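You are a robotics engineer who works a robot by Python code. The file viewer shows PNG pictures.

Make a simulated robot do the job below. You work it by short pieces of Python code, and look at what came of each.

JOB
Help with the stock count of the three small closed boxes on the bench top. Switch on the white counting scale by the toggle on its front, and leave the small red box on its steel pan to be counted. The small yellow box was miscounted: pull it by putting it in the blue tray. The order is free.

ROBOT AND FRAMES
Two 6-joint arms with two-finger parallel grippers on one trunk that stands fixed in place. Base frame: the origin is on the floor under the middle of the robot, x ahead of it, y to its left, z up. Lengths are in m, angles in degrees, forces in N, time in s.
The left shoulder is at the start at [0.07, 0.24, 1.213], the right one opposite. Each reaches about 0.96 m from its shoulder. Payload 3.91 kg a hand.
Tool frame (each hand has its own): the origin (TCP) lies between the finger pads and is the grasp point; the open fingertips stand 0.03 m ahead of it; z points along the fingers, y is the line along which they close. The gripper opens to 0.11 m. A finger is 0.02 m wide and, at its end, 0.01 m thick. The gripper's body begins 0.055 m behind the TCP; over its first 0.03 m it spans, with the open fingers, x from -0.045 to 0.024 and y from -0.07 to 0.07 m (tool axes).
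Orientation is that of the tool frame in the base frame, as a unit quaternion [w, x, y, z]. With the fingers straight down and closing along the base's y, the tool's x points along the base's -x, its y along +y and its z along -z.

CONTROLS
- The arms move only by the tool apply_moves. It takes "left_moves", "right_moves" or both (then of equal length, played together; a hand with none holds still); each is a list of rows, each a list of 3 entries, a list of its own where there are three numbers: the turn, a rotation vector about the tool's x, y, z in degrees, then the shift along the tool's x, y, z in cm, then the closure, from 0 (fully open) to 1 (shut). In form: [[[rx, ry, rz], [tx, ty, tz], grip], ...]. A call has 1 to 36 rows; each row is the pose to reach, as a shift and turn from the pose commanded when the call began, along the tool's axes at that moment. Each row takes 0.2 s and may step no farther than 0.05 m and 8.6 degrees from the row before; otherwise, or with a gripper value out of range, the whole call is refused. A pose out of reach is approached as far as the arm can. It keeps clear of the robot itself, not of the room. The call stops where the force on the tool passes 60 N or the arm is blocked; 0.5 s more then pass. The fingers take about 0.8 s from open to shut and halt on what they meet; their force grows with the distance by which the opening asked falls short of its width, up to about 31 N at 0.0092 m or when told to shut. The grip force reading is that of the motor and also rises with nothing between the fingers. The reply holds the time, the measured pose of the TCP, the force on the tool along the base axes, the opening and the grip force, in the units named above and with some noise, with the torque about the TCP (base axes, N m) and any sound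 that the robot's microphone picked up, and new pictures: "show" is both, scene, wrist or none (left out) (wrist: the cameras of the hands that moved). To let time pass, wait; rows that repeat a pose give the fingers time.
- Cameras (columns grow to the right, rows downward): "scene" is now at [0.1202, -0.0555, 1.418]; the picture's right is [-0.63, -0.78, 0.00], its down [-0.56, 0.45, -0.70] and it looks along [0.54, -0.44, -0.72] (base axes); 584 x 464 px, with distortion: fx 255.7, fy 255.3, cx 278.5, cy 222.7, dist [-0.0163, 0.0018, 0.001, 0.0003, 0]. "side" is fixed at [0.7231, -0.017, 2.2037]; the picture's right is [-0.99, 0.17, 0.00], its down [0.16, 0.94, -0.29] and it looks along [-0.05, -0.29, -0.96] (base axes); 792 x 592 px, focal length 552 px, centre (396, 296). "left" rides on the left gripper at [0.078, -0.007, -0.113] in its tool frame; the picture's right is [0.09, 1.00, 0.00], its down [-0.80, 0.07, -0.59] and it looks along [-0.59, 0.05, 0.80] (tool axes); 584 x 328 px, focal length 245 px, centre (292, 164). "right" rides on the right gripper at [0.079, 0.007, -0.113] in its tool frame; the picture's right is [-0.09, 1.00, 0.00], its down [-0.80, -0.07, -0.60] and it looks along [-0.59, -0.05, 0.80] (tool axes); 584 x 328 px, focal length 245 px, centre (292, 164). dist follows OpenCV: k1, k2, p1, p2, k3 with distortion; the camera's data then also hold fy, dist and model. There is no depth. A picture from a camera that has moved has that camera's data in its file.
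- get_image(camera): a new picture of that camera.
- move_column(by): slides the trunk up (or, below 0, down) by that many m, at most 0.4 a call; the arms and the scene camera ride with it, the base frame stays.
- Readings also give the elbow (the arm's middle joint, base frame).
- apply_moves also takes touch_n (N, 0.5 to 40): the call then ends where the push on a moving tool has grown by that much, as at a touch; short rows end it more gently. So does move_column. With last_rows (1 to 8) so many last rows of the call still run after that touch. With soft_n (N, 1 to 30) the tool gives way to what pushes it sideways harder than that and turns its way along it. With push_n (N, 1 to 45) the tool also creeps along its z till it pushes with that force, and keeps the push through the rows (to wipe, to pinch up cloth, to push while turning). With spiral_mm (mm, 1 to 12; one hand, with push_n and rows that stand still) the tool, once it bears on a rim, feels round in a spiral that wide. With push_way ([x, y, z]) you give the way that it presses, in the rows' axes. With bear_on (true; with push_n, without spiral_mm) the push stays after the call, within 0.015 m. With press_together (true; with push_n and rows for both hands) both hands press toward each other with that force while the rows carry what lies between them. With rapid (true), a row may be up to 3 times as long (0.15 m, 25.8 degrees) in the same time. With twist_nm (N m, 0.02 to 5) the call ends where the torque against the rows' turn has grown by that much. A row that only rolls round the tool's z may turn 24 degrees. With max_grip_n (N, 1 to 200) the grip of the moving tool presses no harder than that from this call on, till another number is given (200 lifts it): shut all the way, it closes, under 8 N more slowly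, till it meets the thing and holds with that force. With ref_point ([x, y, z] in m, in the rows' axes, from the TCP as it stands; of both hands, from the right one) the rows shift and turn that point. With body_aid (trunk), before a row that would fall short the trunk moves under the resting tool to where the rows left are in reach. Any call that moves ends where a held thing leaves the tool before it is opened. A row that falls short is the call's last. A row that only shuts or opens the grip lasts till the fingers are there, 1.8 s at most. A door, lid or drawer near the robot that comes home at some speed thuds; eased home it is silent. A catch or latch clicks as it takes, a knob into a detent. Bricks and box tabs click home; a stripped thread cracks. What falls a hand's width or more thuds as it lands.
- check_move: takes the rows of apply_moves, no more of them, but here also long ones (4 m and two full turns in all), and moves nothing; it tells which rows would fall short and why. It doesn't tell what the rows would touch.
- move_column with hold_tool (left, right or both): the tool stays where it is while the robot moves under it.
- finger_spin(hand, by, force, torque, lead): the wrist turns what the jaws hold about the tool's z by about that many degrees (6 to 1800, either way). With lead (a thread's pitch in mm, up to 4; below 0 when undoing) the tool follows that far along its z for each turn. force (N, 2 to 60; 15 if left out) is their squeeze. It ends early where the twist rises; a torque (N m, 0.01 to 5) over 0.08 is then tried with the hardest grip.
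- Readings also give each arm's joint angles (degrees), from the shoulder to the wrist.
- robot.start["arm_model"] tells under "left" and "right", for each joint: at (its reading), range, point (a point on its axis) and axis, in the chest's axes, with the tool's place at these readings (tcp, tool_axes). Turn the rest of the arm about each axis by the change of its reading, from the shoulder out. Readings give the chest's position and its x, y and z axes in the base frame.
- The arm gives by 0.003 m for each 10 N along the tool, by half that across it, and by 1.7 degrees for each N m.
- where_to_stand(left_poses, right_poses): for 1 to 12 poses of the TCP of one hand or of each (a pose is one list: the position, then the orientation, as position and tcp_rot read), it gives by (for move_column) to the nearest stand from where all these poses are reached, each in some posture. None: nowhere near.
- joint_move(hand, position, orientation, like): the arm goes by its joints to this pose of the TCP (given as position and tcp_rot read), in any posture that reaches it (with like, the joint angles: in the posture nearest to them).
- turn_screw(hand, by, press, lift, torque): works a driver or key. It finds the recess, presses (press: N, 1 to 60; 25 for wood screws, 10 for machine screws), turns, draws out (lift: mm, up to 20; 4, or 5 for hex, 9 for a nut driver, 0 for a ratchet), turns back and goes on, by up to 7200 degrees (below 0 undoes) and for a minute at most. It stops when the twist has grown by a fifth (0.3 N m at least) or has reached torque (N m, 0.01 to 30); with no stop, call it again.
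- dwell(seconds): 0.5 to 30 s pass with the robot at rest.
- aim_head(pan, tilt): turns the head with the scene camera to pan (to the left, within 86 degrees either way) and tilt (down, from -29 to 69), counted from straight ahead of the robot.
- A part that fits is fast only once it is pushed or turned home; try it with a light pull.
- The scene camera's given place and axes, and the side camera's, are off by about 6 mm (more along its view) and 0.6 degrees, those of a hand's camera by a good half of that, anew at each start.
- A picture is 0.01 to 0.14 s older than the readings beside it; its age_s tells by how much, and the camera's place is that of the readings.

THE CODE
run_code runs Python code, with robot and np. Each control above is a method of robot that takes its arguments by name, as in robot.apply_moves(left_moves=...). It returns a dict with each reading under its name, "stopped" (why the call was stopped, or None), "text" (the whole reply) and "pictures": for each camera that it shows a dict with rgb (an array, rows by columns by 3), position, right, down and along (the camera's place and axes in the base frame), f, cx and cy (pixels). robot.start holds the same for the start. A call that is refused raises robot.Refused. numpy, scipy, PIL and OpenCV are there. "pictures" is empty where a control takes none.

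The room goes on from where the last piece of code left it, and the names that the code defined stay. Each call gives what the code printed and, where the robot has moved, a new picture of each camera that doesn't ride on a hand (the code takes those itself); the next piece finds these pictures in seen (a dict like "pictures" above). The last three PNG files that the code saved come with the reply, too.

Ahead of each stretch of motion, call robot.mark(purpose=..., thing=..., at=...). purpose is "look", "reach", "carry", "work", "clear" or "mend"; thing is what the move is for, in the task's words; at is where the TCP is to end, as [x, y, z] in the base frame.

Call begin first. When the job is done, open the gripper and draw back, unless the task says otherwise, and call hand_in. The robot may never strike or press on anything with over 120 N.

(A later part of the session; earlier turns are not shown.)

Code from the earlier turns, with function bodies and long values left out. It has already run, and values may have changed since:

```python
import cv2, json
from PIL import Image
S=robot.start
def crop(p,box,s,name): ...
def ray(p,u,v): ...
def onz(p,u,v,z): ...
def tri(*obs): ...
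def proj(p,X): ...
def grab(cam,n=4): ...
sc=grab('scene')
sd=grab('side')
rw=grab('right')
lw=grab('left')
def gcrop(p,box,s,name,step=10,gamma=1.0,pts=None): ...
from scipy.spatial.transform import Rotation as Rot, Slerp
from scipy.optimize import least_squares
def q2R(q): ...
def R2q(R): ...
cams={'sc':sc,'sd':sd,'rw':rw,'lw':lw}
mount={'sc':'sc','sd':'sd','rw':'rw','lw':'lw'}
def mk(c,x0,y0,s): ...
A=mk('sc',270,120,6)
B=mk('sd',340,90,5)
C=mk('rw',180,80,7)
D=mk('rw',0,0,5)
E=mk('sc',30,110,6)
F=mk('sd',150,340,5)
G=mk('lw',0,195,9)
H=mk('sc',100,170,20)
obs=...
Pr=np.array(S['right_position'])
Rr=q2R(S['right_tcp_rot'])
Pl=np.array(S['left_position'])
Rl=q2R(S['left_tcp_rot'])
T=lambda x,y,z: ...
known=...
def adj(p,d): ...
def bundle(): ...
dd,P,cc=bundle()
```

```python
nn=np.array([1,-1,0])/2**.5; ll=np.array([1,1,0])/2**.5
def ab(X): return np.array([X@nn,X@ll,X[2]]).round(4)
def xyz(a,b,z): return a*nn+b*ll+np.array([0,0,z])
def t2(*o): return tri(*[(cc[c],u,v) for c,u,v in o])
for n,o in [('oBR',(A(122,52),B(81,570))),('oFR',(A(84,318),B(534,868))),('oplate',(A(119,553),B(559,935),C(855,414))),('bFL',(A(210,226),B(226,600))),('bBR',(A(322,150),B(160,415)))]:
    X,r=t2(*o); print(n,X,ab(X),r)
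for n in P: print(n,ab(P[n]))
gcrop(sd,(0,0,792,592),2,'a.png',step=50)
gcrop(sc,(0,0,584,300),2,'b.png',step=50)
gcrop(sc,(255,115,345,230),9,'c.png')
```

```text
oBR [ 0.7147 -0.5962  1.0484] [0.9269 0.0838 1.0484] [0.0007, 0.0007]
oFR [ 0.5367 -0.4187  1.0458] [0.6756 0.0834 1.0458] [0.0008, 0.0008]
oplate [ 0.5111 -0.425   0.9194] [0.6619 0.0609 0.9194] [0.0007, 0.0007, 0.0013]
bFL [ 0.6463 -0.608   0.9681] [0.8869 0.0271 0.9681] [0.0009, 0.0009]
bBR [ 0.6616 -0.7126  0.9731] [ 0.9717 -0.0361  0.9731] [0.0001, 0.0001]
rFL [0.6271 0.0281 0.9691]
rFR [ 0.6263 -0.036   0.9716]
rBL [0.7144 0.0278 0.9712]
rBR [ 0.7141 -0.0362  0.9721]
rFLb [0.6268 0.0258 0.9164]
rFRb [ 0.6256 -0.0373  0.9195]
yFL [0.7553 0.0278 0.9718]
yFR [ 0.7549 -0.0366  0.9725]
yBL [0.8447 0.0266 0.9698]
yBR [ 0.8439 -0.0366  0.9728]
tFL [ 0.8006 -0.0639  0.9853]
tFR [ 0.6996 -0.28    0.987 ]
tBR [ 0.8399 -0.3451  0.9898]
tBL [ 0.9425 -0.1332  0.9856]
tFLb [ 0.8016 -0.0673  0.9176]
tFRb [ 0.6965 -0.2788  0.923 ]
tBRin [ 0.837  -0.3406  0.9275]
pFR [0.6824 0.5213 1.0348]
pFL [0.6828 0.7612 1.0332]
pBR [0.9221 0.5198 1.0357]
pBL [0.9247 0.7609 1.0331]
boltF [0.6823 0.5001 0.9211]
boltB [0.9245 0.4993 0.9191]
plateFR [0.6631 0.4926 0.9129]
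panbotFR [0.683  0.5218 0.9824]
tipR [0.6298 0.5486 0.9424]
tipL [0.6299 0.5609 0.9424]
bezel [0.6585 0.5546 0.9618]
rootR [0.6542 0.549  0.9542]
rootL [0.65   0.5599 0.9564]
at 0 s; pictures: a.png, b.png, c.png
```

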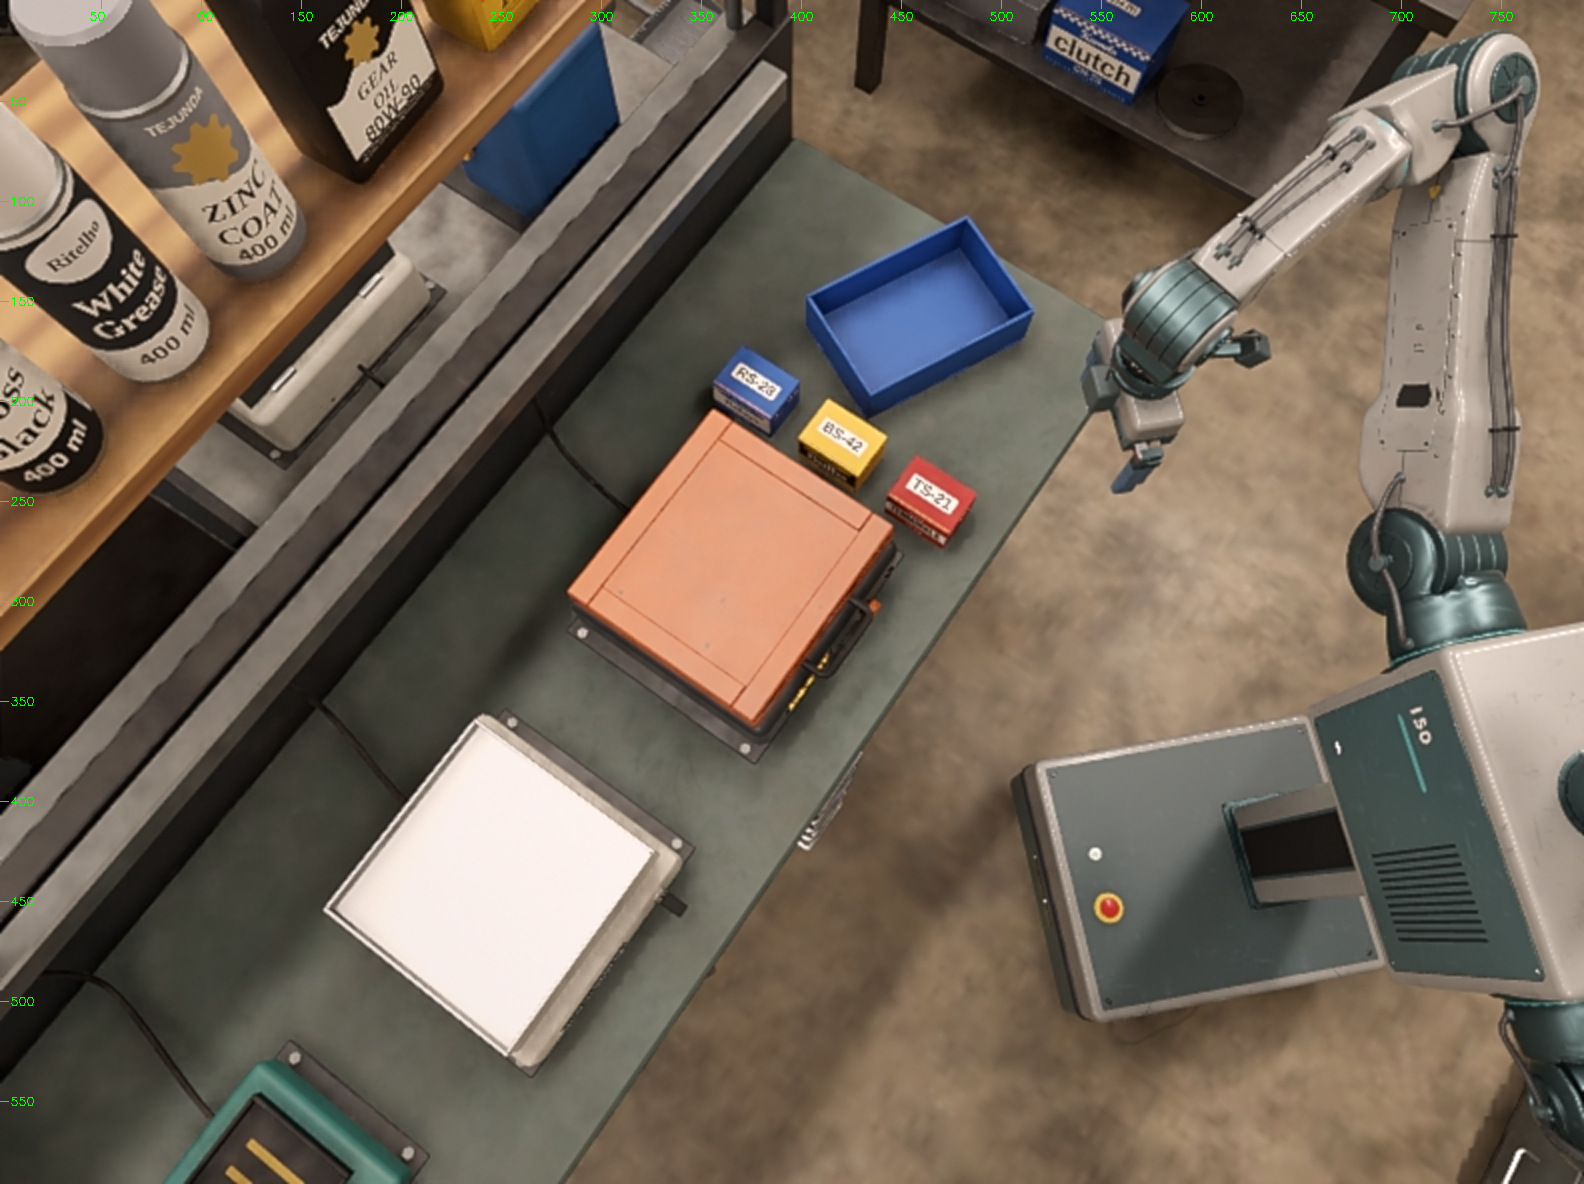

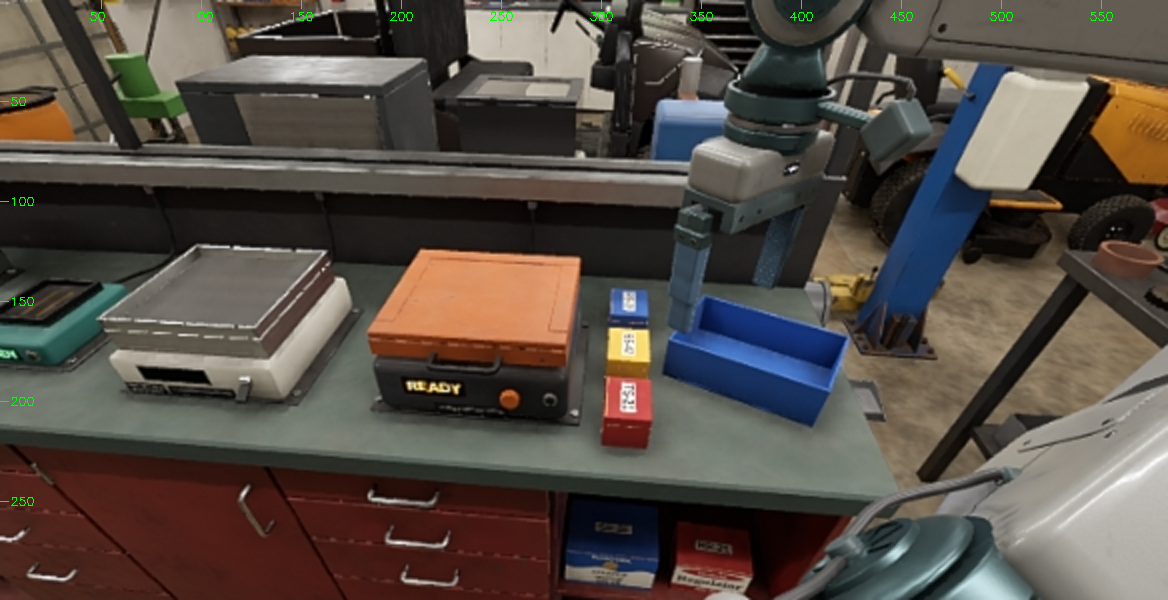

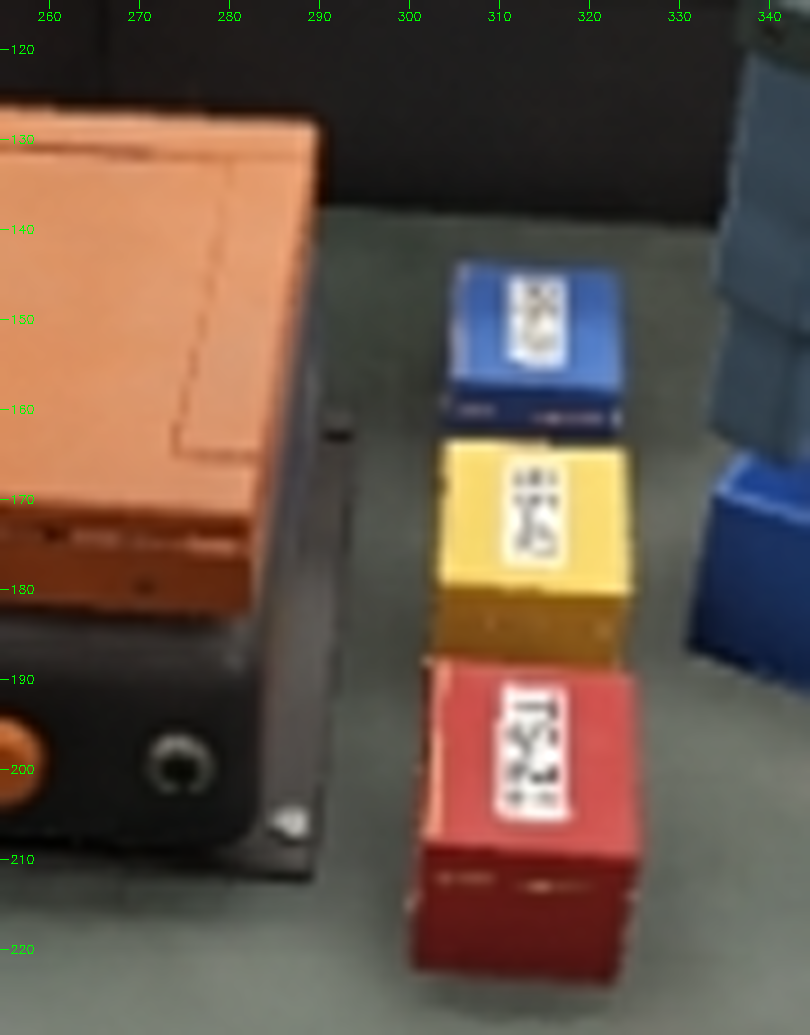

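```python
R0=q2R([0,0,1,0])
def ori(yaw,pitch): # heading of the fingers, lean from straight down
    return Rot.from_euler('z',yaw,degrees=True)*Rot.from_euler('y',-pitch,degrees=True)*R0
print(ori(0,45).as_matrix().round(2))
last=S
cmd={h:(np.array(S[h+'_position']),q2R(S[h+'_tcp_rot'])) for h in('left','right')}
def rows_of(h,poses):
    p0,r0=cmd[h]
    return [[np.degrees((r0.inv()*r).as_rotvec()).tolist(),(100*r0.inv().apply(p-p0)).tolist(),float(g)] for p,r,g in poses]
AM=S['arm_model']
def fk(h,q,chest=np.array(S['chest position'])):
    m=AM[h]; R=Rot.identity(); t=np.zeros(3); pts=[]
    for i in range(7):
        pts.append(R.apply(m['point'][i])+t+chest)
        ax=np.array(m['axis'][i])
        if not ax.any(): continue
        r=Rot.from_rotvec(ax/np.linalg.norm(ax)*np.radians(q[i]-m['at'][i])); c=np.array(m['point'][i])
        t=R.apply(c-r.apply(c))+t; R=R*r
    return R.apply(m['tcp'])+t+chest, R*Rot.from_matrix(np.array(m['tool_axes']).T), pts
def ik(h,p,r,q0,chest=np.array(S['chest position'])):
    idx=[0,1,3,4,5,6]; rg=np.array(AM[h]['range'])[idx]
    def full(x):
        q=np.zeros(7);q[idx]=x;return q
    def f(x):
        a,b,_=fk(h,full(x),chest); return np.r_[a-p,.3*(b*r.inv()).as_rotvec()]
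    s=least_squares(f,np.clip(np.array(q0)[idx],rg[:,0]+.01,rg[:,1]-.01),bounds=(rg[:,0],rg[:,1]))
    return full(s.x),np.linalg.norm(s.fun)
def follow(h,way,q,n=8,chest=np.array(S['chest position'])):
    for (pa,ra),(pb,rb) in zip(way[:-1],way[1:]):
        sl=Slerp([0,1],Rot.concatenate([ra,rb])); w=0
        for t in np.linspace(0,1,n+1)[1:]:
            q,e=ik(h,pa+(pb-pa)*t,sl(t),q,chest); w=max(w,e)
        print(pb.round(3),q.round(0),'err',round(e,4),round(w,4),'elbow',fk(h,q,chest)[2][3].round(2))
    return q
v=np.array
print('right')
way=[cmd['right'],(xyz(.79,-.004,1.05),ori(-45,0)),(xyz(.79,-.004,.96),ori(-45,0)),(xyz(.79,-.004,1.06),ori(-45,0)),(v([.435,-.726,1.06]),ori(-70,0)),(v([.435,-.726,.965]),ori(-70,0)),(v([.435,-.726,1.06]),ori(-70,0)),(xyz(.6,-.004,1.03),ori(-45,50)),(xyz(.66,-.004,.953),ori(-45,50)),(xyz(.64,-.004,1.13),ori(-45,50)),(v([.95,-.115,1.11]),ori(5,50)),(v([.95,-.115,1.057]),ori(5,50))]
follow('right',way,S['right_joint angles'])
print(robot.check_move(right_moves=rows_of('right',[(p,r,0) for p,r in way[1:]]))['text'])
print('left')
way=[cmd['left'],(xyz(.52,.555,1.0),ori(-45,45)),(xyz(.61,.555,.945),ori(-45,45)),(xyz(.61,.555,.985),ori(-45,45))]
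follow('left',way,S['left_joint angles'])
print(robot.check_move(left_moves=rows_of('left',[(p,r,0) for p,r in way[1:]]))['text'])
for u,v_ in [(279,592),(430,375),(547,205)]: print(ab(onz(cc['sd'],u,v_,.915)))
```

```text
[[-0.71  0.    0.71]
 [ 0.    1.    0.  ]
 [-0.71  0.   -0.71]]
right
[ 0.556 -0.561  1.05 ] [-36. 134.   0.  88. 135. -56.  43.] err 0.0 0.0 elbow [ 0.25 -0.54  1.43]
[ 0.556 -0.561  0.96 ] [-47. 134.   0.  87. 136. -45.  42.] err 0.0 0.0 elbow [ 0.29 -0.53  1.39]
[ 0.556 -0.561  1.06 ] [-35. 134.   0.  88. 135. -57.  43.] err 0.0 0.0 elbow [ 0.25 -0.54  1.43]
[ 0.435 -0.726  1.06 ] [  6.  90.   0.  81.  89. -96.  61.] err 0.0045 0.0045 elbow [ 0.09 -0.65  1.22]
[ 0.435 -0.726  0.965] [ -9.  90.   0.  81.  91. -81.  61.] err 0.0021 0.006 elbow [ 0.09 -0.65  1.21]
[ 0.435 -0.726  1.06 ] [  6.  90.   0.  81.  89. -96.  61.] err 0.0045 0.006 elbow [ 0.09 -0.65  1.22]
[ 0.421 -0.427  1.03 ] [   6.   45.    0.  144.    7. -115.   60.] err 0.012 0.0383 elbow [ 0.12 -0.53  0.93]
[ 0.464 -0.47   0.953] [ -2.  45.   0. 133.   3. -98.  62.] err 0.0 0.0013 elbow [ 0.08 -0.53  0.92]
[ 0.45  -0.455  1.13 ] [  20.   66.    0.  141.   34. -115.   71.] err 0.018 0.018 elbow [ 0.15 -0.61  1.06]
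[ 0.95  -0.115  1.11 ] [ 74.  -9.   0.  36.  -5. -61.   3.] err 0.0 0.0363 elbow [ 0.46 -0.18  1.12]
[ 0.95  -0.115  1.057] [ 70.  -9.   0.  36.  -6. -57.   3.] err 0.0 0.0 elbow [ 0.46 -0.18  1.1 ]
right hand would fall short: row 4, 5, 6, 7, 8, 9, 10, 11 (row 4: the arm can't take that pose from this posture; short by 0.017 m and 2.0 degrees; another posture of the arm reaches the last pose; with body_aid the robot looks for a place from which the rows are in reach)
left
[0.76  0.025 1.   ] [-45. 147.   0. 114.  90.  35.  20.] err 0.3064 0.3064 elbow [0.33 0.46 1.44]
[ 0.824 -0.039  0.945] [-50. 147.   0. 111.  91.  39.  18.] err 0.3989 0.3989 elbow [0.35 0.46 1.42]
[ 0.824 -0.039  0.985] [-46. 147.   0. 112.  90.  38.  21.] err 0.3935 0.3981 elbow [0.33 0.46 1.44]
left hand would fall short: row 1, 2, 3 (row 1: joint 2 at its end (1 is at the shoulder); short by 0.493 m and 62.0 degrees; another posture of the arm reaches the last pose; with body_aid the robot looks for a place from which the rows are in reach)
[0.5745 0.8531 0.915 ]
[0.5699 0.292  0.915 ]
[ 0.5681 -0.2442  0.915 ]
at 0 s; pictures: scene, side
```

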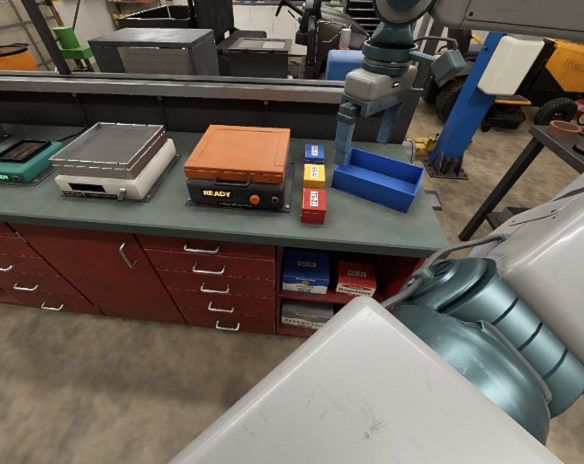

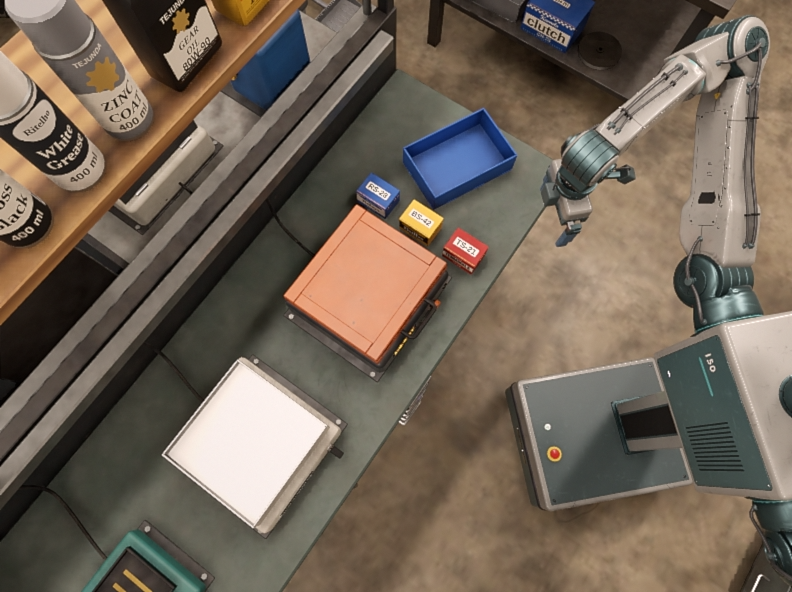

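```python
qd=[20,45,0,100,30,-100,60]
def show(n,p,r,dz=0):
    ch=np.array(S['chest position'])+[0,0,dz]
    q,e=ik('right',p,r,qd,ch); print(n,p.round(3),q.round(0),round(e,4),'elbow',ab(fk('right',q,ch)[2][3]).round(2)); return q
for dz in (0,.08):
  print('dz',dz)
  for ph in (20,30):
    show('ypre%d'%ph,xyz(.76,-.004,1.05),ori(-45,ph),dz); show('y',xyz(.79,-.004,.958),ori(-45,ph),dz)
    show('tray up',v([.45,-.715,1.05]),ori(-70,ph),dz); show('tray',v([.45,-.715,.963]),ori(-70,ph),dz)
  for ph in (45,50):
    show('rpre%d'%ph,xyz(.63,-.004,1.01),ori(-45,ph),dz); show('r',xyz(.662,-.004,.953),ori(-45,ph),dz)
    show('rup',xyz(.69,-.004,1.11),ori(-45,ph),dz);show('rmid',xyz(.70,.15,1.11),ori(-30,ph),dz);show('rmid',xyz(.72,.35,1.11),ori(-10,ph),dz)
    for x in (.95,.965,.98): show('pan',v([x,-.115,1.057]),ori(8,ph),dz)
  for yw in (10,0,-10,-20):
    show('tog%d'%yw,xyz(.637,.555,.925)-ori(yw,50).apply([0,0,.03]),ori(yw,50),dz)
# the cart beside the bench
print(ab(onz(cc['sc'],462,240,0)),ab(onz(cc['sd'],434,45,0)), ab(onz(cc['sc'],531,127,.85)))
```

```text
dz 0
ypre20 [ 0.535 -0.54   1.05 ] [  28.   55.    0.  108.   45. -115.   53.] 0.0094 elbow [ 0.55 -0.27  1.01]
y [ 0.556 -0.561  0.958] [  22.   49.    0.  100.   36. -106.   47.] 0.0 elbow [ 0.52 -0.25  0.97]
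tray up [ 0.45  -0.715  1.05 ] [  2.  90.   0.  92.  71. -88.  73.] 0.0188 elbow [ 0.52 -0.4   1.21]
tray [ 0.45  -0.715  0.963] [-11.  90.   0.  93.  70. -75.  77.] 0.0131 elbow [ 0.52 -0.4   1.21]
ypre30 [ 0.535 -0.54   1.05 ] [  25.   54.    0.  113.   36. -112.   53.] 0.0 elbow [ 0.54 -0.27  1.  ]
y [ 0.556 -0.561  0.958] [ 17.  50.   0. 106.  30. -99.  50.] 0.0 elbow [ 0.51 -0.27  0.97]
tray up [ 0.45  -0.715  1.05 ] [  0.  90.   0.  97.  61. -87.  79.] 0.0271 elbow [ 0.52 -0.4   1.21]
tray [ 0.45  -0.715  0.963] [-14.  90.   0.  97.  57. -74.  86.] 0.0184 elbow [ 0.52 -0.4   1.21]
rpre45 [ 0.443 -0.448  1.01 ] [   6.   49.    0.  139.   16. -113.   64.] 0.0 elbow [ 0.47 -0.31  0.95]
r [ 0.465 -0.471  0.953] [  -0.   48.    0.  132.   11. -101.   63.] 0.0 elbow [ 0.45 -0.32  0.94]
rup [ 0.485 -0.491  1.11 ] [  23.   59.    0.  131.   31. -115.   62.] 0.0049 elbow [ 0.54 -0.3   1.03]
rmid [ 0.601 -0.389  1.11 ] [  38.   20.    0.  119.   -1. -115.   23.] 0.0101 elbow [ 0.49 -0.04  0.92]
rmid [ 0.757 -0.262  1.11 ] [ 50.  -0.   0.  94.  -7. -99.   6.] 0.0 elbow [0.45 0.11 0.96]
pan [ 0.95  -0.115  1.057] [ 74.  -8.   0.  29.  -2. -59.  -1.] 0.0 elbow [0.46 0.2  1.12]
pan [ 0.965 -0.115  1.057] [ 82.  -8.   0.  12.  -1. -50.  -0.] 0.0 elbow [0.47 0.21 1.18]
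pan [ 0.98  -0.115  1.057] [ 85.  -8.   0.   6.  -0. -45.  -0.] 0.0125 elbow [0.47 0.21 1.2 ]
rpre50 [ 0.443 -0.448  1.01 ] [   4.   47.    0.  141.    8. -110.   61.] 0.0 elbow [ 0.46 -0.3   0.94]
r [ 0.465 -0.471  0.953] [ -2.  45.   0. 133.   4. -98.  62.] 0.0 elbow [ 0.43 -0.32  0.92]
rup [ 0.485 -0.491  1.11 ] [  22.   56.    0.  133.   23. -115.   59.] 0.0 elbow [ 0.53 -0.29  1.01]
rmid [ 0.601 -0.389  1.11 ] [  36.   19.    0.  122.   -4. -113.   22.] 0.0 elbow [ 0.49 -0.04  0.91]
rmid [ 0.757 -0.262  1.11 ] [ 48.  -1.   0.  96.  -8. -95.   6.] 0.0 elbow [0.44 0.11 0.95]
pan [ 0.95  -0.115  1.057] [ 70.  -8.   0.  36.  -2. -57.  -1.] 0.0 elbow [0.45 0.2  1.09]
pan [ 0.965 -0.115  1.057] [ 75.  -8.   0.  26.  -2. -51.  -1.] 0.0 elbow [0.46 0.2  1.13]
pan [ 0.98  -0.115  1.057] [ 84.  -8.   0.   6.  -0. -40.  -0.] 0.0027 elbow [0.47 0.21 1.2 ]
tog10 [ 0.82  -0.062  0.944] [ 41. -17.   0.  73. -10. -65.  -5.] 0.0 elbow [0.33 0.16 0.93]
tog0 [ 0.82  -0.058  0.944] [ 41. -20.   0.  72. -22. -64.   7.] 0.0 elbow [0.31 0.17 0.94]
tog-10 [ 0.82  -0.054  0.944] [ 42. -22.   0.  69. -33. -65.  19.] 0.0 elbow [0.3  0.18 0.95]
tog-20 [ 0.821 -0.05   0.944] [ 45. -23.   0.  63. -42. -66.  31.] 0.0091 elbow [0.31 0.19 0.96]
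dz 0.08
ypre20 [ 0.535 -0.54   1.05 ] [  20.   51.    0.  106.   39. -109.   52.] 0.0 elbow [ 0.52 -0.27  1.06]
y [ 0.556 -0.561  0.958] [ 16.  45.   0.  97.  32. -97.  46.] 0.0 elbow [ 0.5  -0.26  1.02]
tray up [ 0.45  -0.715  1.05 ] [-10.  90.   0.  93.  70. -76.  77.] 0.0142 elbow [ 0.52 -0.4   1.29]
tray [ 0.45  -0.715  0.963] [-11.  79.   0.  91.  59. -74.  76.] 0.0 elbow [ 0.51 -0.4   1.21]
ypre30 [ 0.535 -0.54   1.05 ] [  15.   52.    0.  112.   32. -102.   55.] 0.0 elbow [ 0.51 -0.29  1.06]
y [ 0.556 -0.561  0.958] [ 11.  45.   0. 102.  24. -91.  50.] 0.0 elbow [ 0.48 -0.27  1.02]
tray up [ 0.45  -0.715  1.05 ] [-13.  90.   0.  97.  58. -75.  86.] 0.0198 elbow [ 0.52 -0.4   1.29]
tray [ 0.45  -0.715  0.963] [-16.  81.   0.  96.  48. -70.  86.] 0.0 elbow [ 0.51 -0.41  1.22]
rpre45 [ 0.443 -0.448  1.01 ] [  -5.   42.    0.  135.    4. -101.   62.] 0.0 elbow [ 0.41 -0.32  0.99]
r [ 0.465 -0.471  0.953] [ -7.  39.   0. 126.   1. -90.  60.] 0.0 elbow [ 0.39 -0.32  0.98]
rup [ 0.485 -0.491  1.11 ] [  11.   55.    0.  131.   22. -107.   64.] 0.0 elbow [ 0.5  -0.31  1.07]
rmid [ 0.601 -0.389  1.11 ] [  28.   19.    0.  119.   -2. -107.   26.] 0.0 elbow [ 0.45 -0.07  0.96]
rmid [ 0.757 -0.262  1.11 ] [ 42.  -0.   0.  94.  -7. -91.   7.] 0.0 elbow [0.42 0.08 1.  ]
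pan [ 0.95  -0.115  1.057] [ 71.  -8.   0.  24.  -2. -50.  -1.] 0.0 elbow [0.45 0.2  1.18]
pan [ 0.965 -0.115  1.057] [ 79.  -8.   0.   6.  -1. -40.  -0.] 0.0049 elbow [0.46 0.2  1.24]
pan [ 0.98  -0.115  1.057] [ 79.  -8.   0.   6.  -1. -39.  -0.] 0.0187 elbow [0.47 0.2  1.24]
rpre50 [ 0.443 -0.448  1.01 ] [ -7.  39.   0. 135.  -3. -98.  60.] 0.0 elbow [ 0.39 -0.31  0.98]
r [ 0.465 -0.471  0.953] [ -9.  37.   0. 126.  -6. -87.  60.] 0.0 elbow [ 0.37 -0.32  0.97]
rup [ 0.485 -0.491  1.11 ] [   8.   54.    0.  132.   16. -105.   63.] 0.0 elbow [ 0.49 -0.32  1.06]
rmid [ 0.601 -0.389  1.11 ] [  25.   18.    0.  121.   -5. -102.   26.] 0.0 elbow [ 0.44 -0.08  0.95]
rmid [ 0.757 -0.262  1.11 ] [ 39.  -1.   0.  96.  -8. -86.   7.] 0.0 elbow [0.41 0.08 0.99]
pan [ 0.95  -0.115  1.057] [ 66.  -8.   0.  31.  -2. -48.  -1.] 0.0 elbow [0.45 0.19 1.15]
pan [ 0.965 -0.115  1.057] [ 73.  -8.   0.  18.  -2. -41.  -1.] 0.0 elbow [0.46 0.2  1.19]
pan [ 0.98  -0.115  1.057] [ 78.  -8.   0.   6.  -1. -34.  -1.] 0.01 elbow [0.46 0.2  1.23]
tog10 [ 0.82  -0.062  0.944] [ 37. -16.   0.  67.  -9. -55.  -4.] 0.0 elbow [0.32 0.14 0.99]
tog0 [ 0.82  -0.058  0.944] [ 38. -18.   0.  65. -22. -54.   9.] 0.0 elbow [0.31 0.15 1.  ]
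tog-10 [ 0.82  -0.054  0.944] [ 39. -21.   0.  62. -35. -55.  24.] 0.0 elbow [0.3  0.16 1.01]
tog-20 [ 0.821 -0.05   0.944] [ 41. -23.   0.  56. -46. -58.  38.] 0.0 elbow [0.3  0.18 1.02]
[ 1.4831 -1.2159  0.    ] [ 1.4829 -1.1948  0.    ] [ 1.5432 -1.1624  0.85  ]
at 0 s; pictures: none, as the robot has not moved
```

```python
grip={'right':0.0}
def plan(way,vel=.2,w=36,smooth=.5,h='right'):
    pts=[(cmd[h][0],cmd[h][1],grip[h])]+[x[:3] for x in way]; r0=cmd[h][1]
    dt=.01; tr=[]
    for i,((pa,ra,ga),(pb,rb,gb)) in enumerate(zip(pts[:-1],pts[1:])):
        vv=way[i][3] if len(way[i])>3 else vel
        T=max(np.linalg.norm(pb-pa)/vv,np.degrees((ra.inv()*rb).magnitude())/w,abs(gb-ga)*.8,dt)
        sl=Slerp([0,1],Rot.concatenate([ra,rb]))
        for t in np.linspace(0,1,int(np.ceil(T/dt))+1)[1:]:
            tr.append(np.r_[pa+(pb-pa)*t,(r0.inv()*sl(t)).as_rotvec(),ga+(gb-ga)*t])
    k=max(1,int(smooth/dt)); first=np.r_[pts[0][0],0,0,0,pts[0][2]]
    tr=np.array([first]*k+tr+[tr[-1]]*(k-1))
    sm=np.array([np.convolve(tr[:,j],np.ones(k)/k,'valid') for j in range(7)]).T
    n=int(np.ceil((len(sm)-1)*dt/.2))
    idx=np.round(np.linspace(0,len(sm)-1,n+1)[1:]).astype(int)
    return [(sm[i,:3],r0*Rot.from_rotvec(sm[i,3:6]),float(np.clip(sm[i,6],0,1))) for i in idx]
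def rep(r):
    global last; last=r
    print('stopped',r['stopped'],'| t',r['clock'],'pos',r['right_position'],'ab',ab(np.array(r['right_position'])),'F',r['right_wrist_force'],'gap',r['right_finger_gap'],r['right_finger_force'],'q',r['right_joint angles'],'chest',r['chest position'][2])
    for l in r['text'].split('\n'):
        if not l.startswith(('left_','right_','chest','trunk travel','head pan','clock')): print('   ',l)
def sync(r): cmd['right']=(np.array(r['right_position']),q2R(r['right_tcp_rot']))
def go(way,vel=.2,w=36,smooth=.5,**kw):
    ps=plan(way,vel,w,smooth); rows=rows_of('right',ps)
    c=robot.check_move(right_moves=rows)['text']
    if 'fall short' in c and 'would fall short' in c: print('NOT MOVED',c); return None
    r=robot.apply_moves(right_moves=rows,**kw); rep(r)
    if r['stopped']: sync(r)
    else: cmd['right']=(ps[-1][0],ps[-1][1]); grip['right']=ps[-1][2]
    return r
way=[cmd['right'],(xyz(.786,-.004,1.05),ori(-45,0)),(xyz(.786,-.004,.96),ori(-45,0)),(xyz(.786,-.004,1.06),ori(-45,0)),(v([.465,-.70,1.06]),ori(-70,0)),(v([.465,-.70,.965]),ori(-70,0))]
follow('right',way,S['right_joint angles'])
print(robot.check_move(right_moves=rows_of('right',[(p,r,0) for p,r in way[1:]]))['text'])
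robot.mark(purpose='reach',thing='small yellow box',at=xyz(.786,-.004,.96).tolist())
r=go([(xyz(.786,-.004,1.09),ori(-45,0),.28),(xyz(.786,-.004,1.045),ori(-45,0),.28,.12)])
w1=grab('right'); s1=grab('scene'); d1=grab('side')
gcrop(adj(w1,dd['rw']),(100,0,484,230),3,'a.png',step=20,pts=[P[k] for k in P if k[0] in 'ryt' and k[1] in 'FB'])
gcrop(adj(s1,dd['sc']),(265,100,365,230),8,'b.png')
```

```text
[ 0.553 -0.559  1.05 ] [-35. 133.   0.  89. 134. -56.  44.] err 0.0 0.0 elbow [ 0.25 -0.54  1.43]
[ 0.553 -0.559  0.96 ] [-47. 134.   0.  88. 135. -45.  43.] err 0.0 0.0 elbow [ 0.29 -0.54  1.39]
[ 0.553 -0.559  1.06 ] [-34. 133.   0.  89. 134. -57.  44.] err 0.0 0.0 elbow [ 0.24 -0.54  1.44]
[ 0.465 -0.7    1.06 ] [-14. 106.   0.  82. 108. -78.  62.] err 0.0 0.0 elbow [ 0.12 -0.63  1.32]
[ 0.465 -0.7    0.965] [-29. 107.   0.  82. 111. -63.  61.] err 0.0 0.0 elbow [ 0.15 -0.63  1.31]
every row is in reach
stopped None | t 3.9 pos [0.5517, -0.5569, 1.0477] ab [ 0.7839 -0.0037  1.0477] F [0.5, -0.6, 0.0] gap 0.0799 0.1 q [-34.1, 132.5, 0.0, 90.2, 132.3, -55.4, 45.2] chest 1.212
    right joints allow a turn about the tool's z of: [120.0, -210.0]
at 4 s; pictures: scene, side, a.png, b.png
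```

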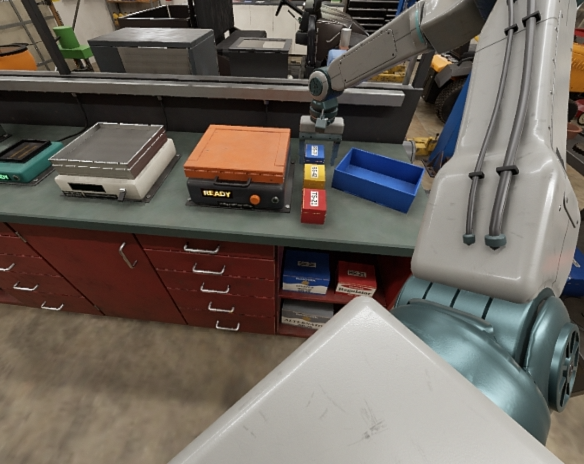

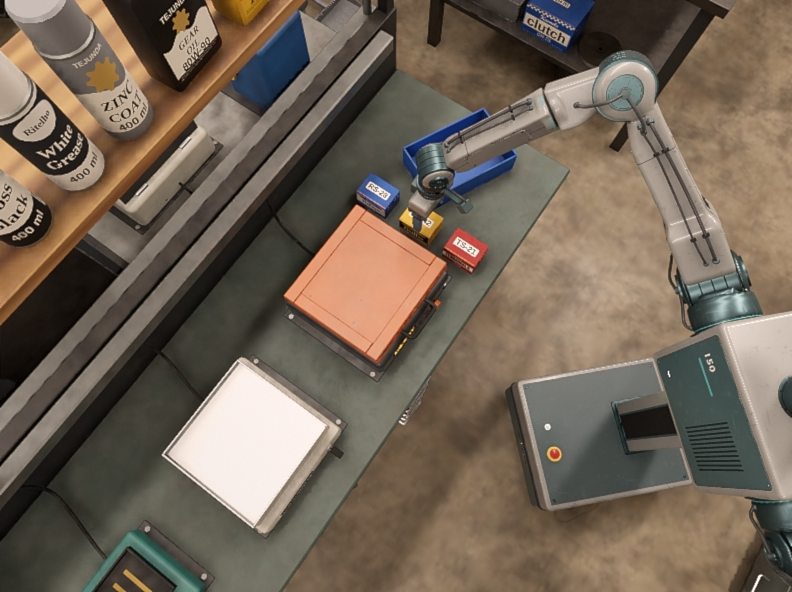

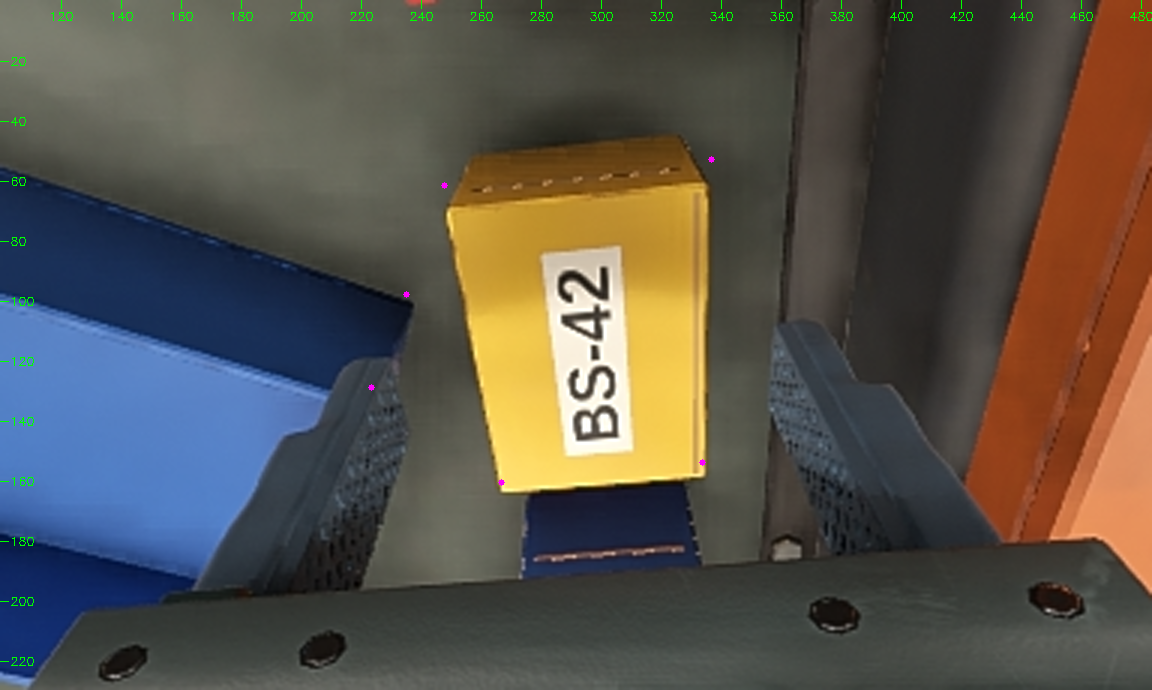

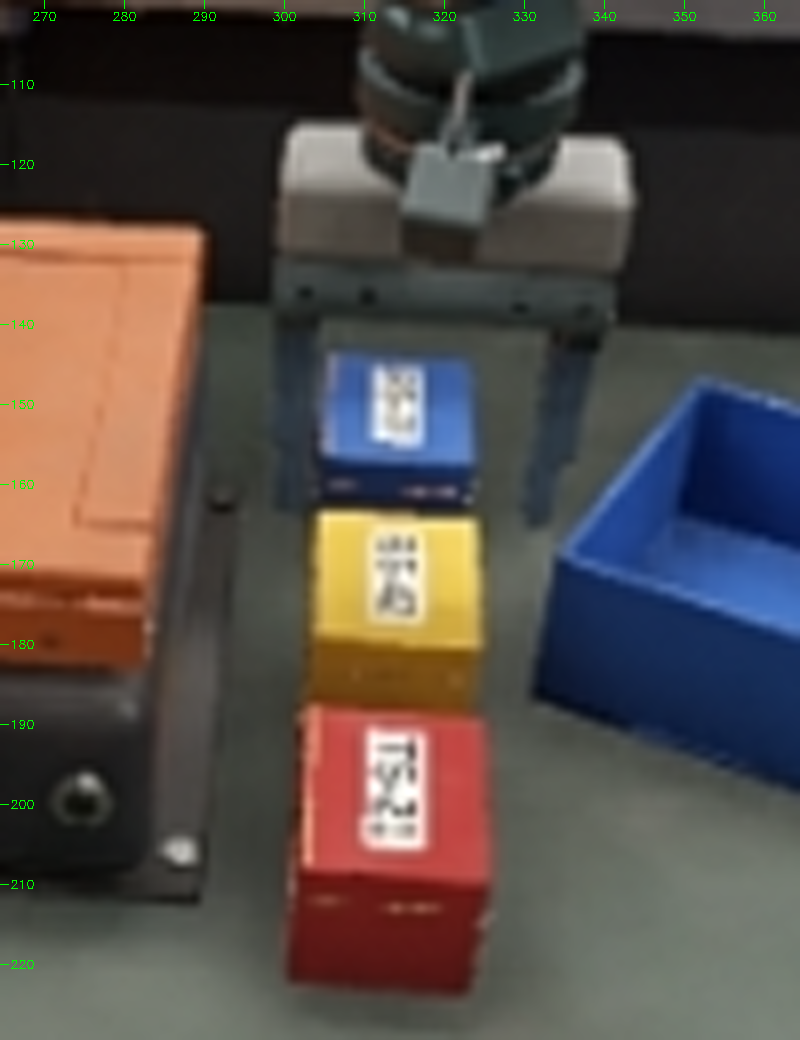

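```python
r=robot.get_image(camera='right'); print(r['text'])
cams['w1']=w1; mount['w1']='rw'
J=mk('w1',100,0,3)
obs['yFR'].append(J(446,208));obs['yFL'].append(J(709,183));obs['yBR'].append(J(501,493));obs['yBL'].append(J(705,477));obs['tFLb'].append(J(414,303))
obs['yFRb']=[J(470,156),C(385,447)];obs['yFLb']=[J(682,135),B(441,777)]
dd,P,cc=bundle()
for n in P: print(n,ab(P[n]))
print(np.degrees((cmd['right'][1].inv()*q2R(last['right_tcp_rot'])).as_rotvec()))
```

```text
taken
lw [-2.   1.6  1.9] [-0.23 -0.01 -0.4 ]
rw [-0.8  1.2  4. ] [-0.56 -0.55  0.2 ]
sc [ -0.3  -4.8 -17.2] [ 0.15  0.76 -0.38]
sd [  0.3   2.5 -10.8] [-0.06 -0.03  0.53]
rFL [ 0.4653 -0.4259  0.968 ] [0.2, 0.1, 0.1]
rFR [ 0.419  -0.4707  0.9705] [0.2, 0.2, 0.2]
rBL [ 0.5271 -0.4885  0.9704] [0.5, 0.2, 0.1]
rBR [ 0.4813 -0.5336  0.9713] [0.2, 0.3, 0.1]
rFLb [ 0.4637 -0.4277  0.9149] [0.5, 0.2, 0.2]
rFRb [ 0.418  -0.4715  0.9178] [0.1, 0.1]
yFL [ 0.5571 -0.5187  0.9703] [0.1, 0.6, 0.3, 0.2]
yFR [ 0.5106 -0.5642  0.9713] [0.3, 0.4, 0.6, 0.2]
yBL [ 0.6191 -0.5816  0.9714] [0.7, 0.4, 0.1]
yBR [ 0.5728 -0.6267  0.973 ] [0.2, 0.2, 0.1, 0.1]
tFL [ 0.5229 -0.6151  0.9851] [0.4, 0.3]
tFR [ 0.2968 -0.6963  0.986 ] [0.1, 0.7, 0.2]
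tBR [ 0.3498 -0.8432  0.9897] [0.1, 0.3, 0.1]
tBL [ 0.5741 -0.7655  0.986 ] [0.0, 0.0]
tFLb [ 0.5219 -0.6164  0.9174] [0.3, 0.8, 0.3]
tFRb [ 0.2958 -0.6935  0.9217] [0.5, 0.4, 0.3]
tBRin [ 0.3513 -0.8381  0.927 ] [0.2, 0.0, 0.1]
pFR [ 0.8561 -0.1153  1.0347] [0.6, 0.2, 0.1]
pFL [1.0276 0.0548 1.0329] [0.1, 0.1]
pBR [ 1.0252 -0.2872  1.0366] [0.2, 0.1]
pBL [ 1.199 -0.118  1.034] [0.1, 0.1]
boltF [ 0.8413 -0.1306  0.9203] [0.5, 0.2, 0.2]
boltB [ 1.0134 -0.3039  0.9178] [1.1, 0.1, 0.7]
plateFR [ 0.8222 -0.1222  0.912 ] [0.1, 0.1, 0.1]
panbotFR [ 0.8569 -0.1154  0.982 ] [0.3, 0.2]
tipR [ 0.8384 -0.0587  0.9416] [1.1, 0.4, 0.3]
tipL [ 0.8474 -0.0501  0.9416] [0.3, 0.9, 0.7]
bezel [ 0.8631 -0.0748  0.9611] [0.3, 0.4, 0.1]
rootR [ 0.8557 -0.0757  0.9536] [0.7, 0.4]
rootL [ 0.8605 -0.065   0.9558] [0.4, 0.3]
yFRb [ 0.5102 -0.5639  0.92  ] [0.1, 0.1]
yFLb [ 0.5554 -0.5188  0.9223] [0.1, 0.4]
[[-0.3, -1.1], [-0.1, 0.2], [0.1, -0.3], [-0.4, 0.5], [0.7, 0.7], [1.1, 0.2], [0.6, -0.6], [1.2, 1.1], [-0.0, 0.1], [-1.1, 3.0], [0.2, -0.8], [-0.1, 1.8], [0.0, -1.1], [-1.0, 0.9]]
rFL [0.6302 0.0278 0.968 ]
rFR [ 0.6292 -0.0366  0.9705]
rBL [0.7182 0.0273 0.9704]
rBR [ 0.7176 -0.037   0.9713]
rFLb [0.6303 0.0255 0.9149]
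rFRb [ 0.629  -0.0378  0.9178]
yFL [0.7607 0.0272 0.9703]
yFR [ 0.76   -0.0379  0.9713]
yBL [0.8491 0.0265 0.9714]
yBR [ 0.8482 -0.0381  0.973 ]
tFL [ 0.8046 -0.0652  0.9851]
tFR [ 0.7022 -0.2825  0.986 ]
tBR [ 0.8436 -0.3489  0.9897]
tBL [ 0.9472 -0.1353  0.986 ]
tFLb [ 0.8049 -0.0668  0.9174]
tFRb [ 0.6995 -0.2812  0.9217]
tBRin [ 0.841  -0.3442  0.927 ]
pFR [0.6868 0.5238 1.0347]
pFL [0.6879 0.7653 1.0329]
pBR [0.928  0.5219 1.0366]
pBL [0.9313 0.7644 1.034 ]
boltF [0.6872 0.5025 0.9203]
boltB [0.9314 0.5017 0.9178]
plateFR [0.6678 0.495  0.912 ]
panbotFR [0.6876 0.5243 0.982 ]
tipR [0.6343 0.5513 0.9416]
tipL [0.6346 0.5637 0.9416]
bezel [0.6632 0.5574 0.9611]
rootR [0.6586 0.5516 0.9536]
rootL [0.6544 0.5625 0.9558]
yFRb [ 0.7595 -0.0379  0.92  ]
yFLb [0.7595 0.0259 0.9223]
[-0.2373697  -0.27368956  0.0282252 ]
at 4 s; pictures: none, as the robot has not moved
```

```python
r=go([(xyz(.790,-.005,.955),ori(-45,0),.28)],vel=.11,smooth=.4)
if not r['stopped'] and np.linalg.norm(r['right_wrist_force'])<4:
    r=robot.apply_moves(right_moves=[[[0,0,0],[0,0,0],1]],max_grip_n=20,show='wrist'); rep(r); grip['right']=1
    gcrop(r['pictures']['right'],(0,0,584,328),2,'a.png',step=50)
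```

```text
stopped None | t 5.7 pos [0.555, -0.5606, 0.9573] ab [ 0.7888 -0.004   0.9573] F [0.5, -0.4, -0.1] gap 0.0799 0.1 q [-46.0, 133.4, 0.0, 88.4, 134.4, -44.8, 43.5] chest 1.212
    right joints allow a turn about the tool's z of: [130.0, -210.0]
stopped None | t 7.3 pos [0.5546, -0.5598, 0.9574] ab [ 0.788  -0.0037  0.9574] F [-0.1, 2.0, 1.3] gap 0.0638 18.9 q [-46.1, 133.5, 0.0, 88.3, 134.6, -44.8, 43.3] chest 1.212
    right joints allow a turn about the tool's z of: [130.0, -210.0]
at 7 s; pictures: scene, side, a.png
```

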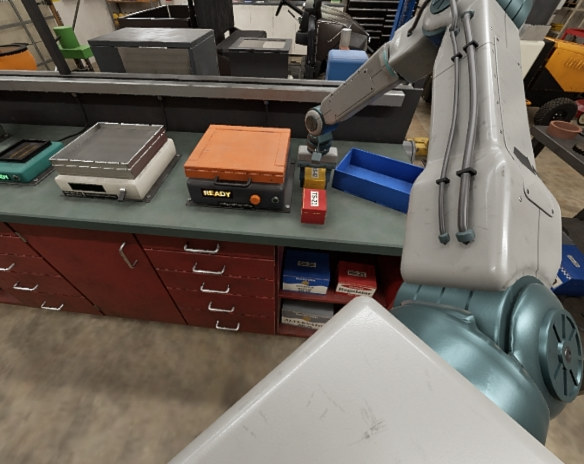

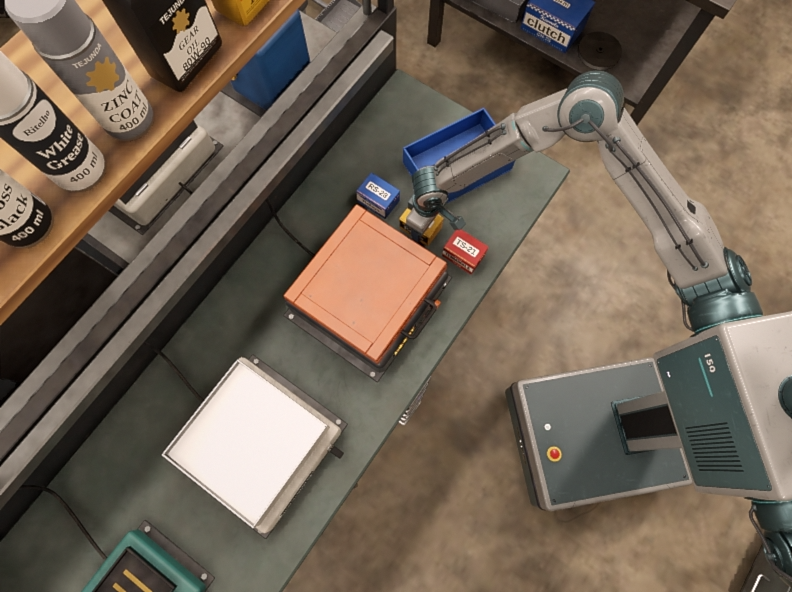

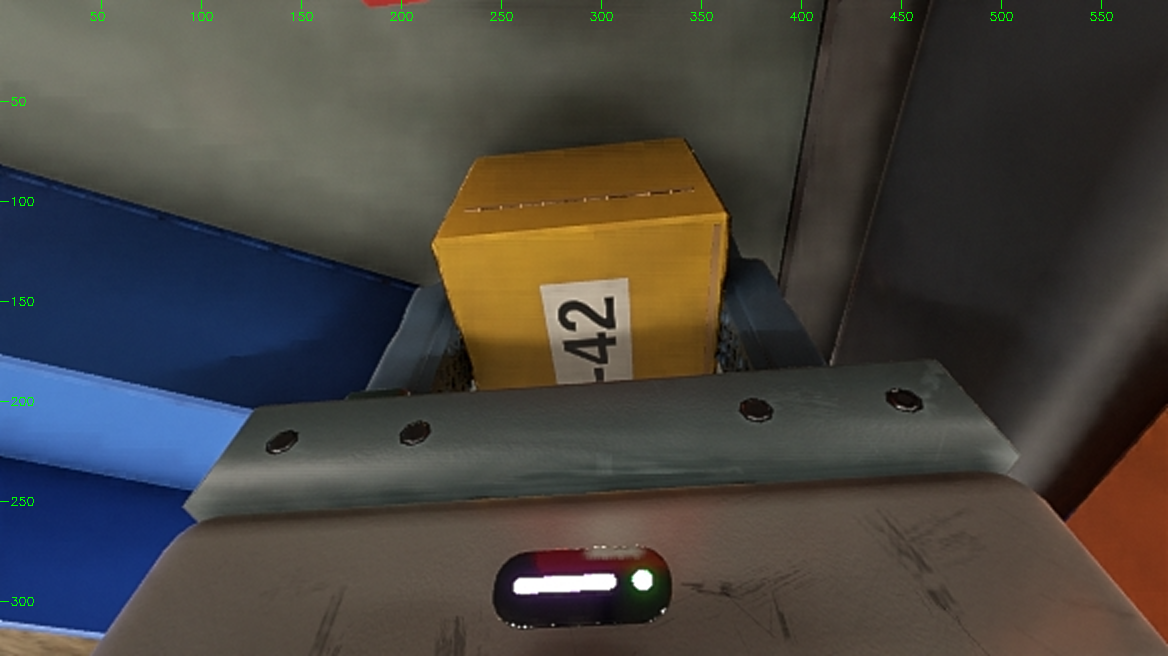

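```python
robot.mark(purpose='carry',thing='small yellow box',at=[.464,-.704,.961])
Rt=ori(-70.5,0)
r=go([(xyz(.790,-.005,1.065),ori(-45,0),1,.15),(v([.464,-.704,1.065]),Rt,1,.16),(v([.464,-.704,.975]),Rt,1,.12)],smooth=.45,show='wrist')
gcrop(r['pictures']['right'],(0,0,584,328),2,'a.png',step=50)
if not r['stopped'] and r['right_finger_gap']>.055:
    r=go([(v([.464,-.704,.952]),Rt,1)],vel=.018,smooth=.05,touch_n=2.5,show='wrist')
    gcrop(r['pictures']['right'],(0,0,584,328),2,'b.png',step=50)
```

```text
stopped None | t 11.3 pos [0.4642, -0.702, 0.9758] ab [ 0.8246 -0.1681  0.9758] F [0.4, 0.4, -2.0] gap 0.0638 18.9 q [-25.1, 105.3, 0.0, 82.2, 108.6, -67.3, 62.2] chest 1.2114
    right joints allow a turn about the tool's z of: [110.0, -230.0]
stopped stopped in row 7 (right hand): the force on the tool changed by as much as was asked; the commanded pose now lies on the row's line, as far along as the tool got | t 13.1 pos [0.4636, -0.7017, 0.9635] ab [ 0.824  -0.1684  0.9635] F [0.2, 0.0, -0.6] gap 0.0638 18.9 q [-27.0, 105.3, 0.0, 82.3, 108.8, -65.0, 62.2] chest 1.2113
    right joints allow a turn about the tool's z of: [110.0, -230.0]
    stopped in row 7 (right hand): the force on the tool changed by as much as was asked; the commanded pose now lies on the row's line, as far along as the tool got
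at 13 s; pictures: scene, side, a.png, b.png
```

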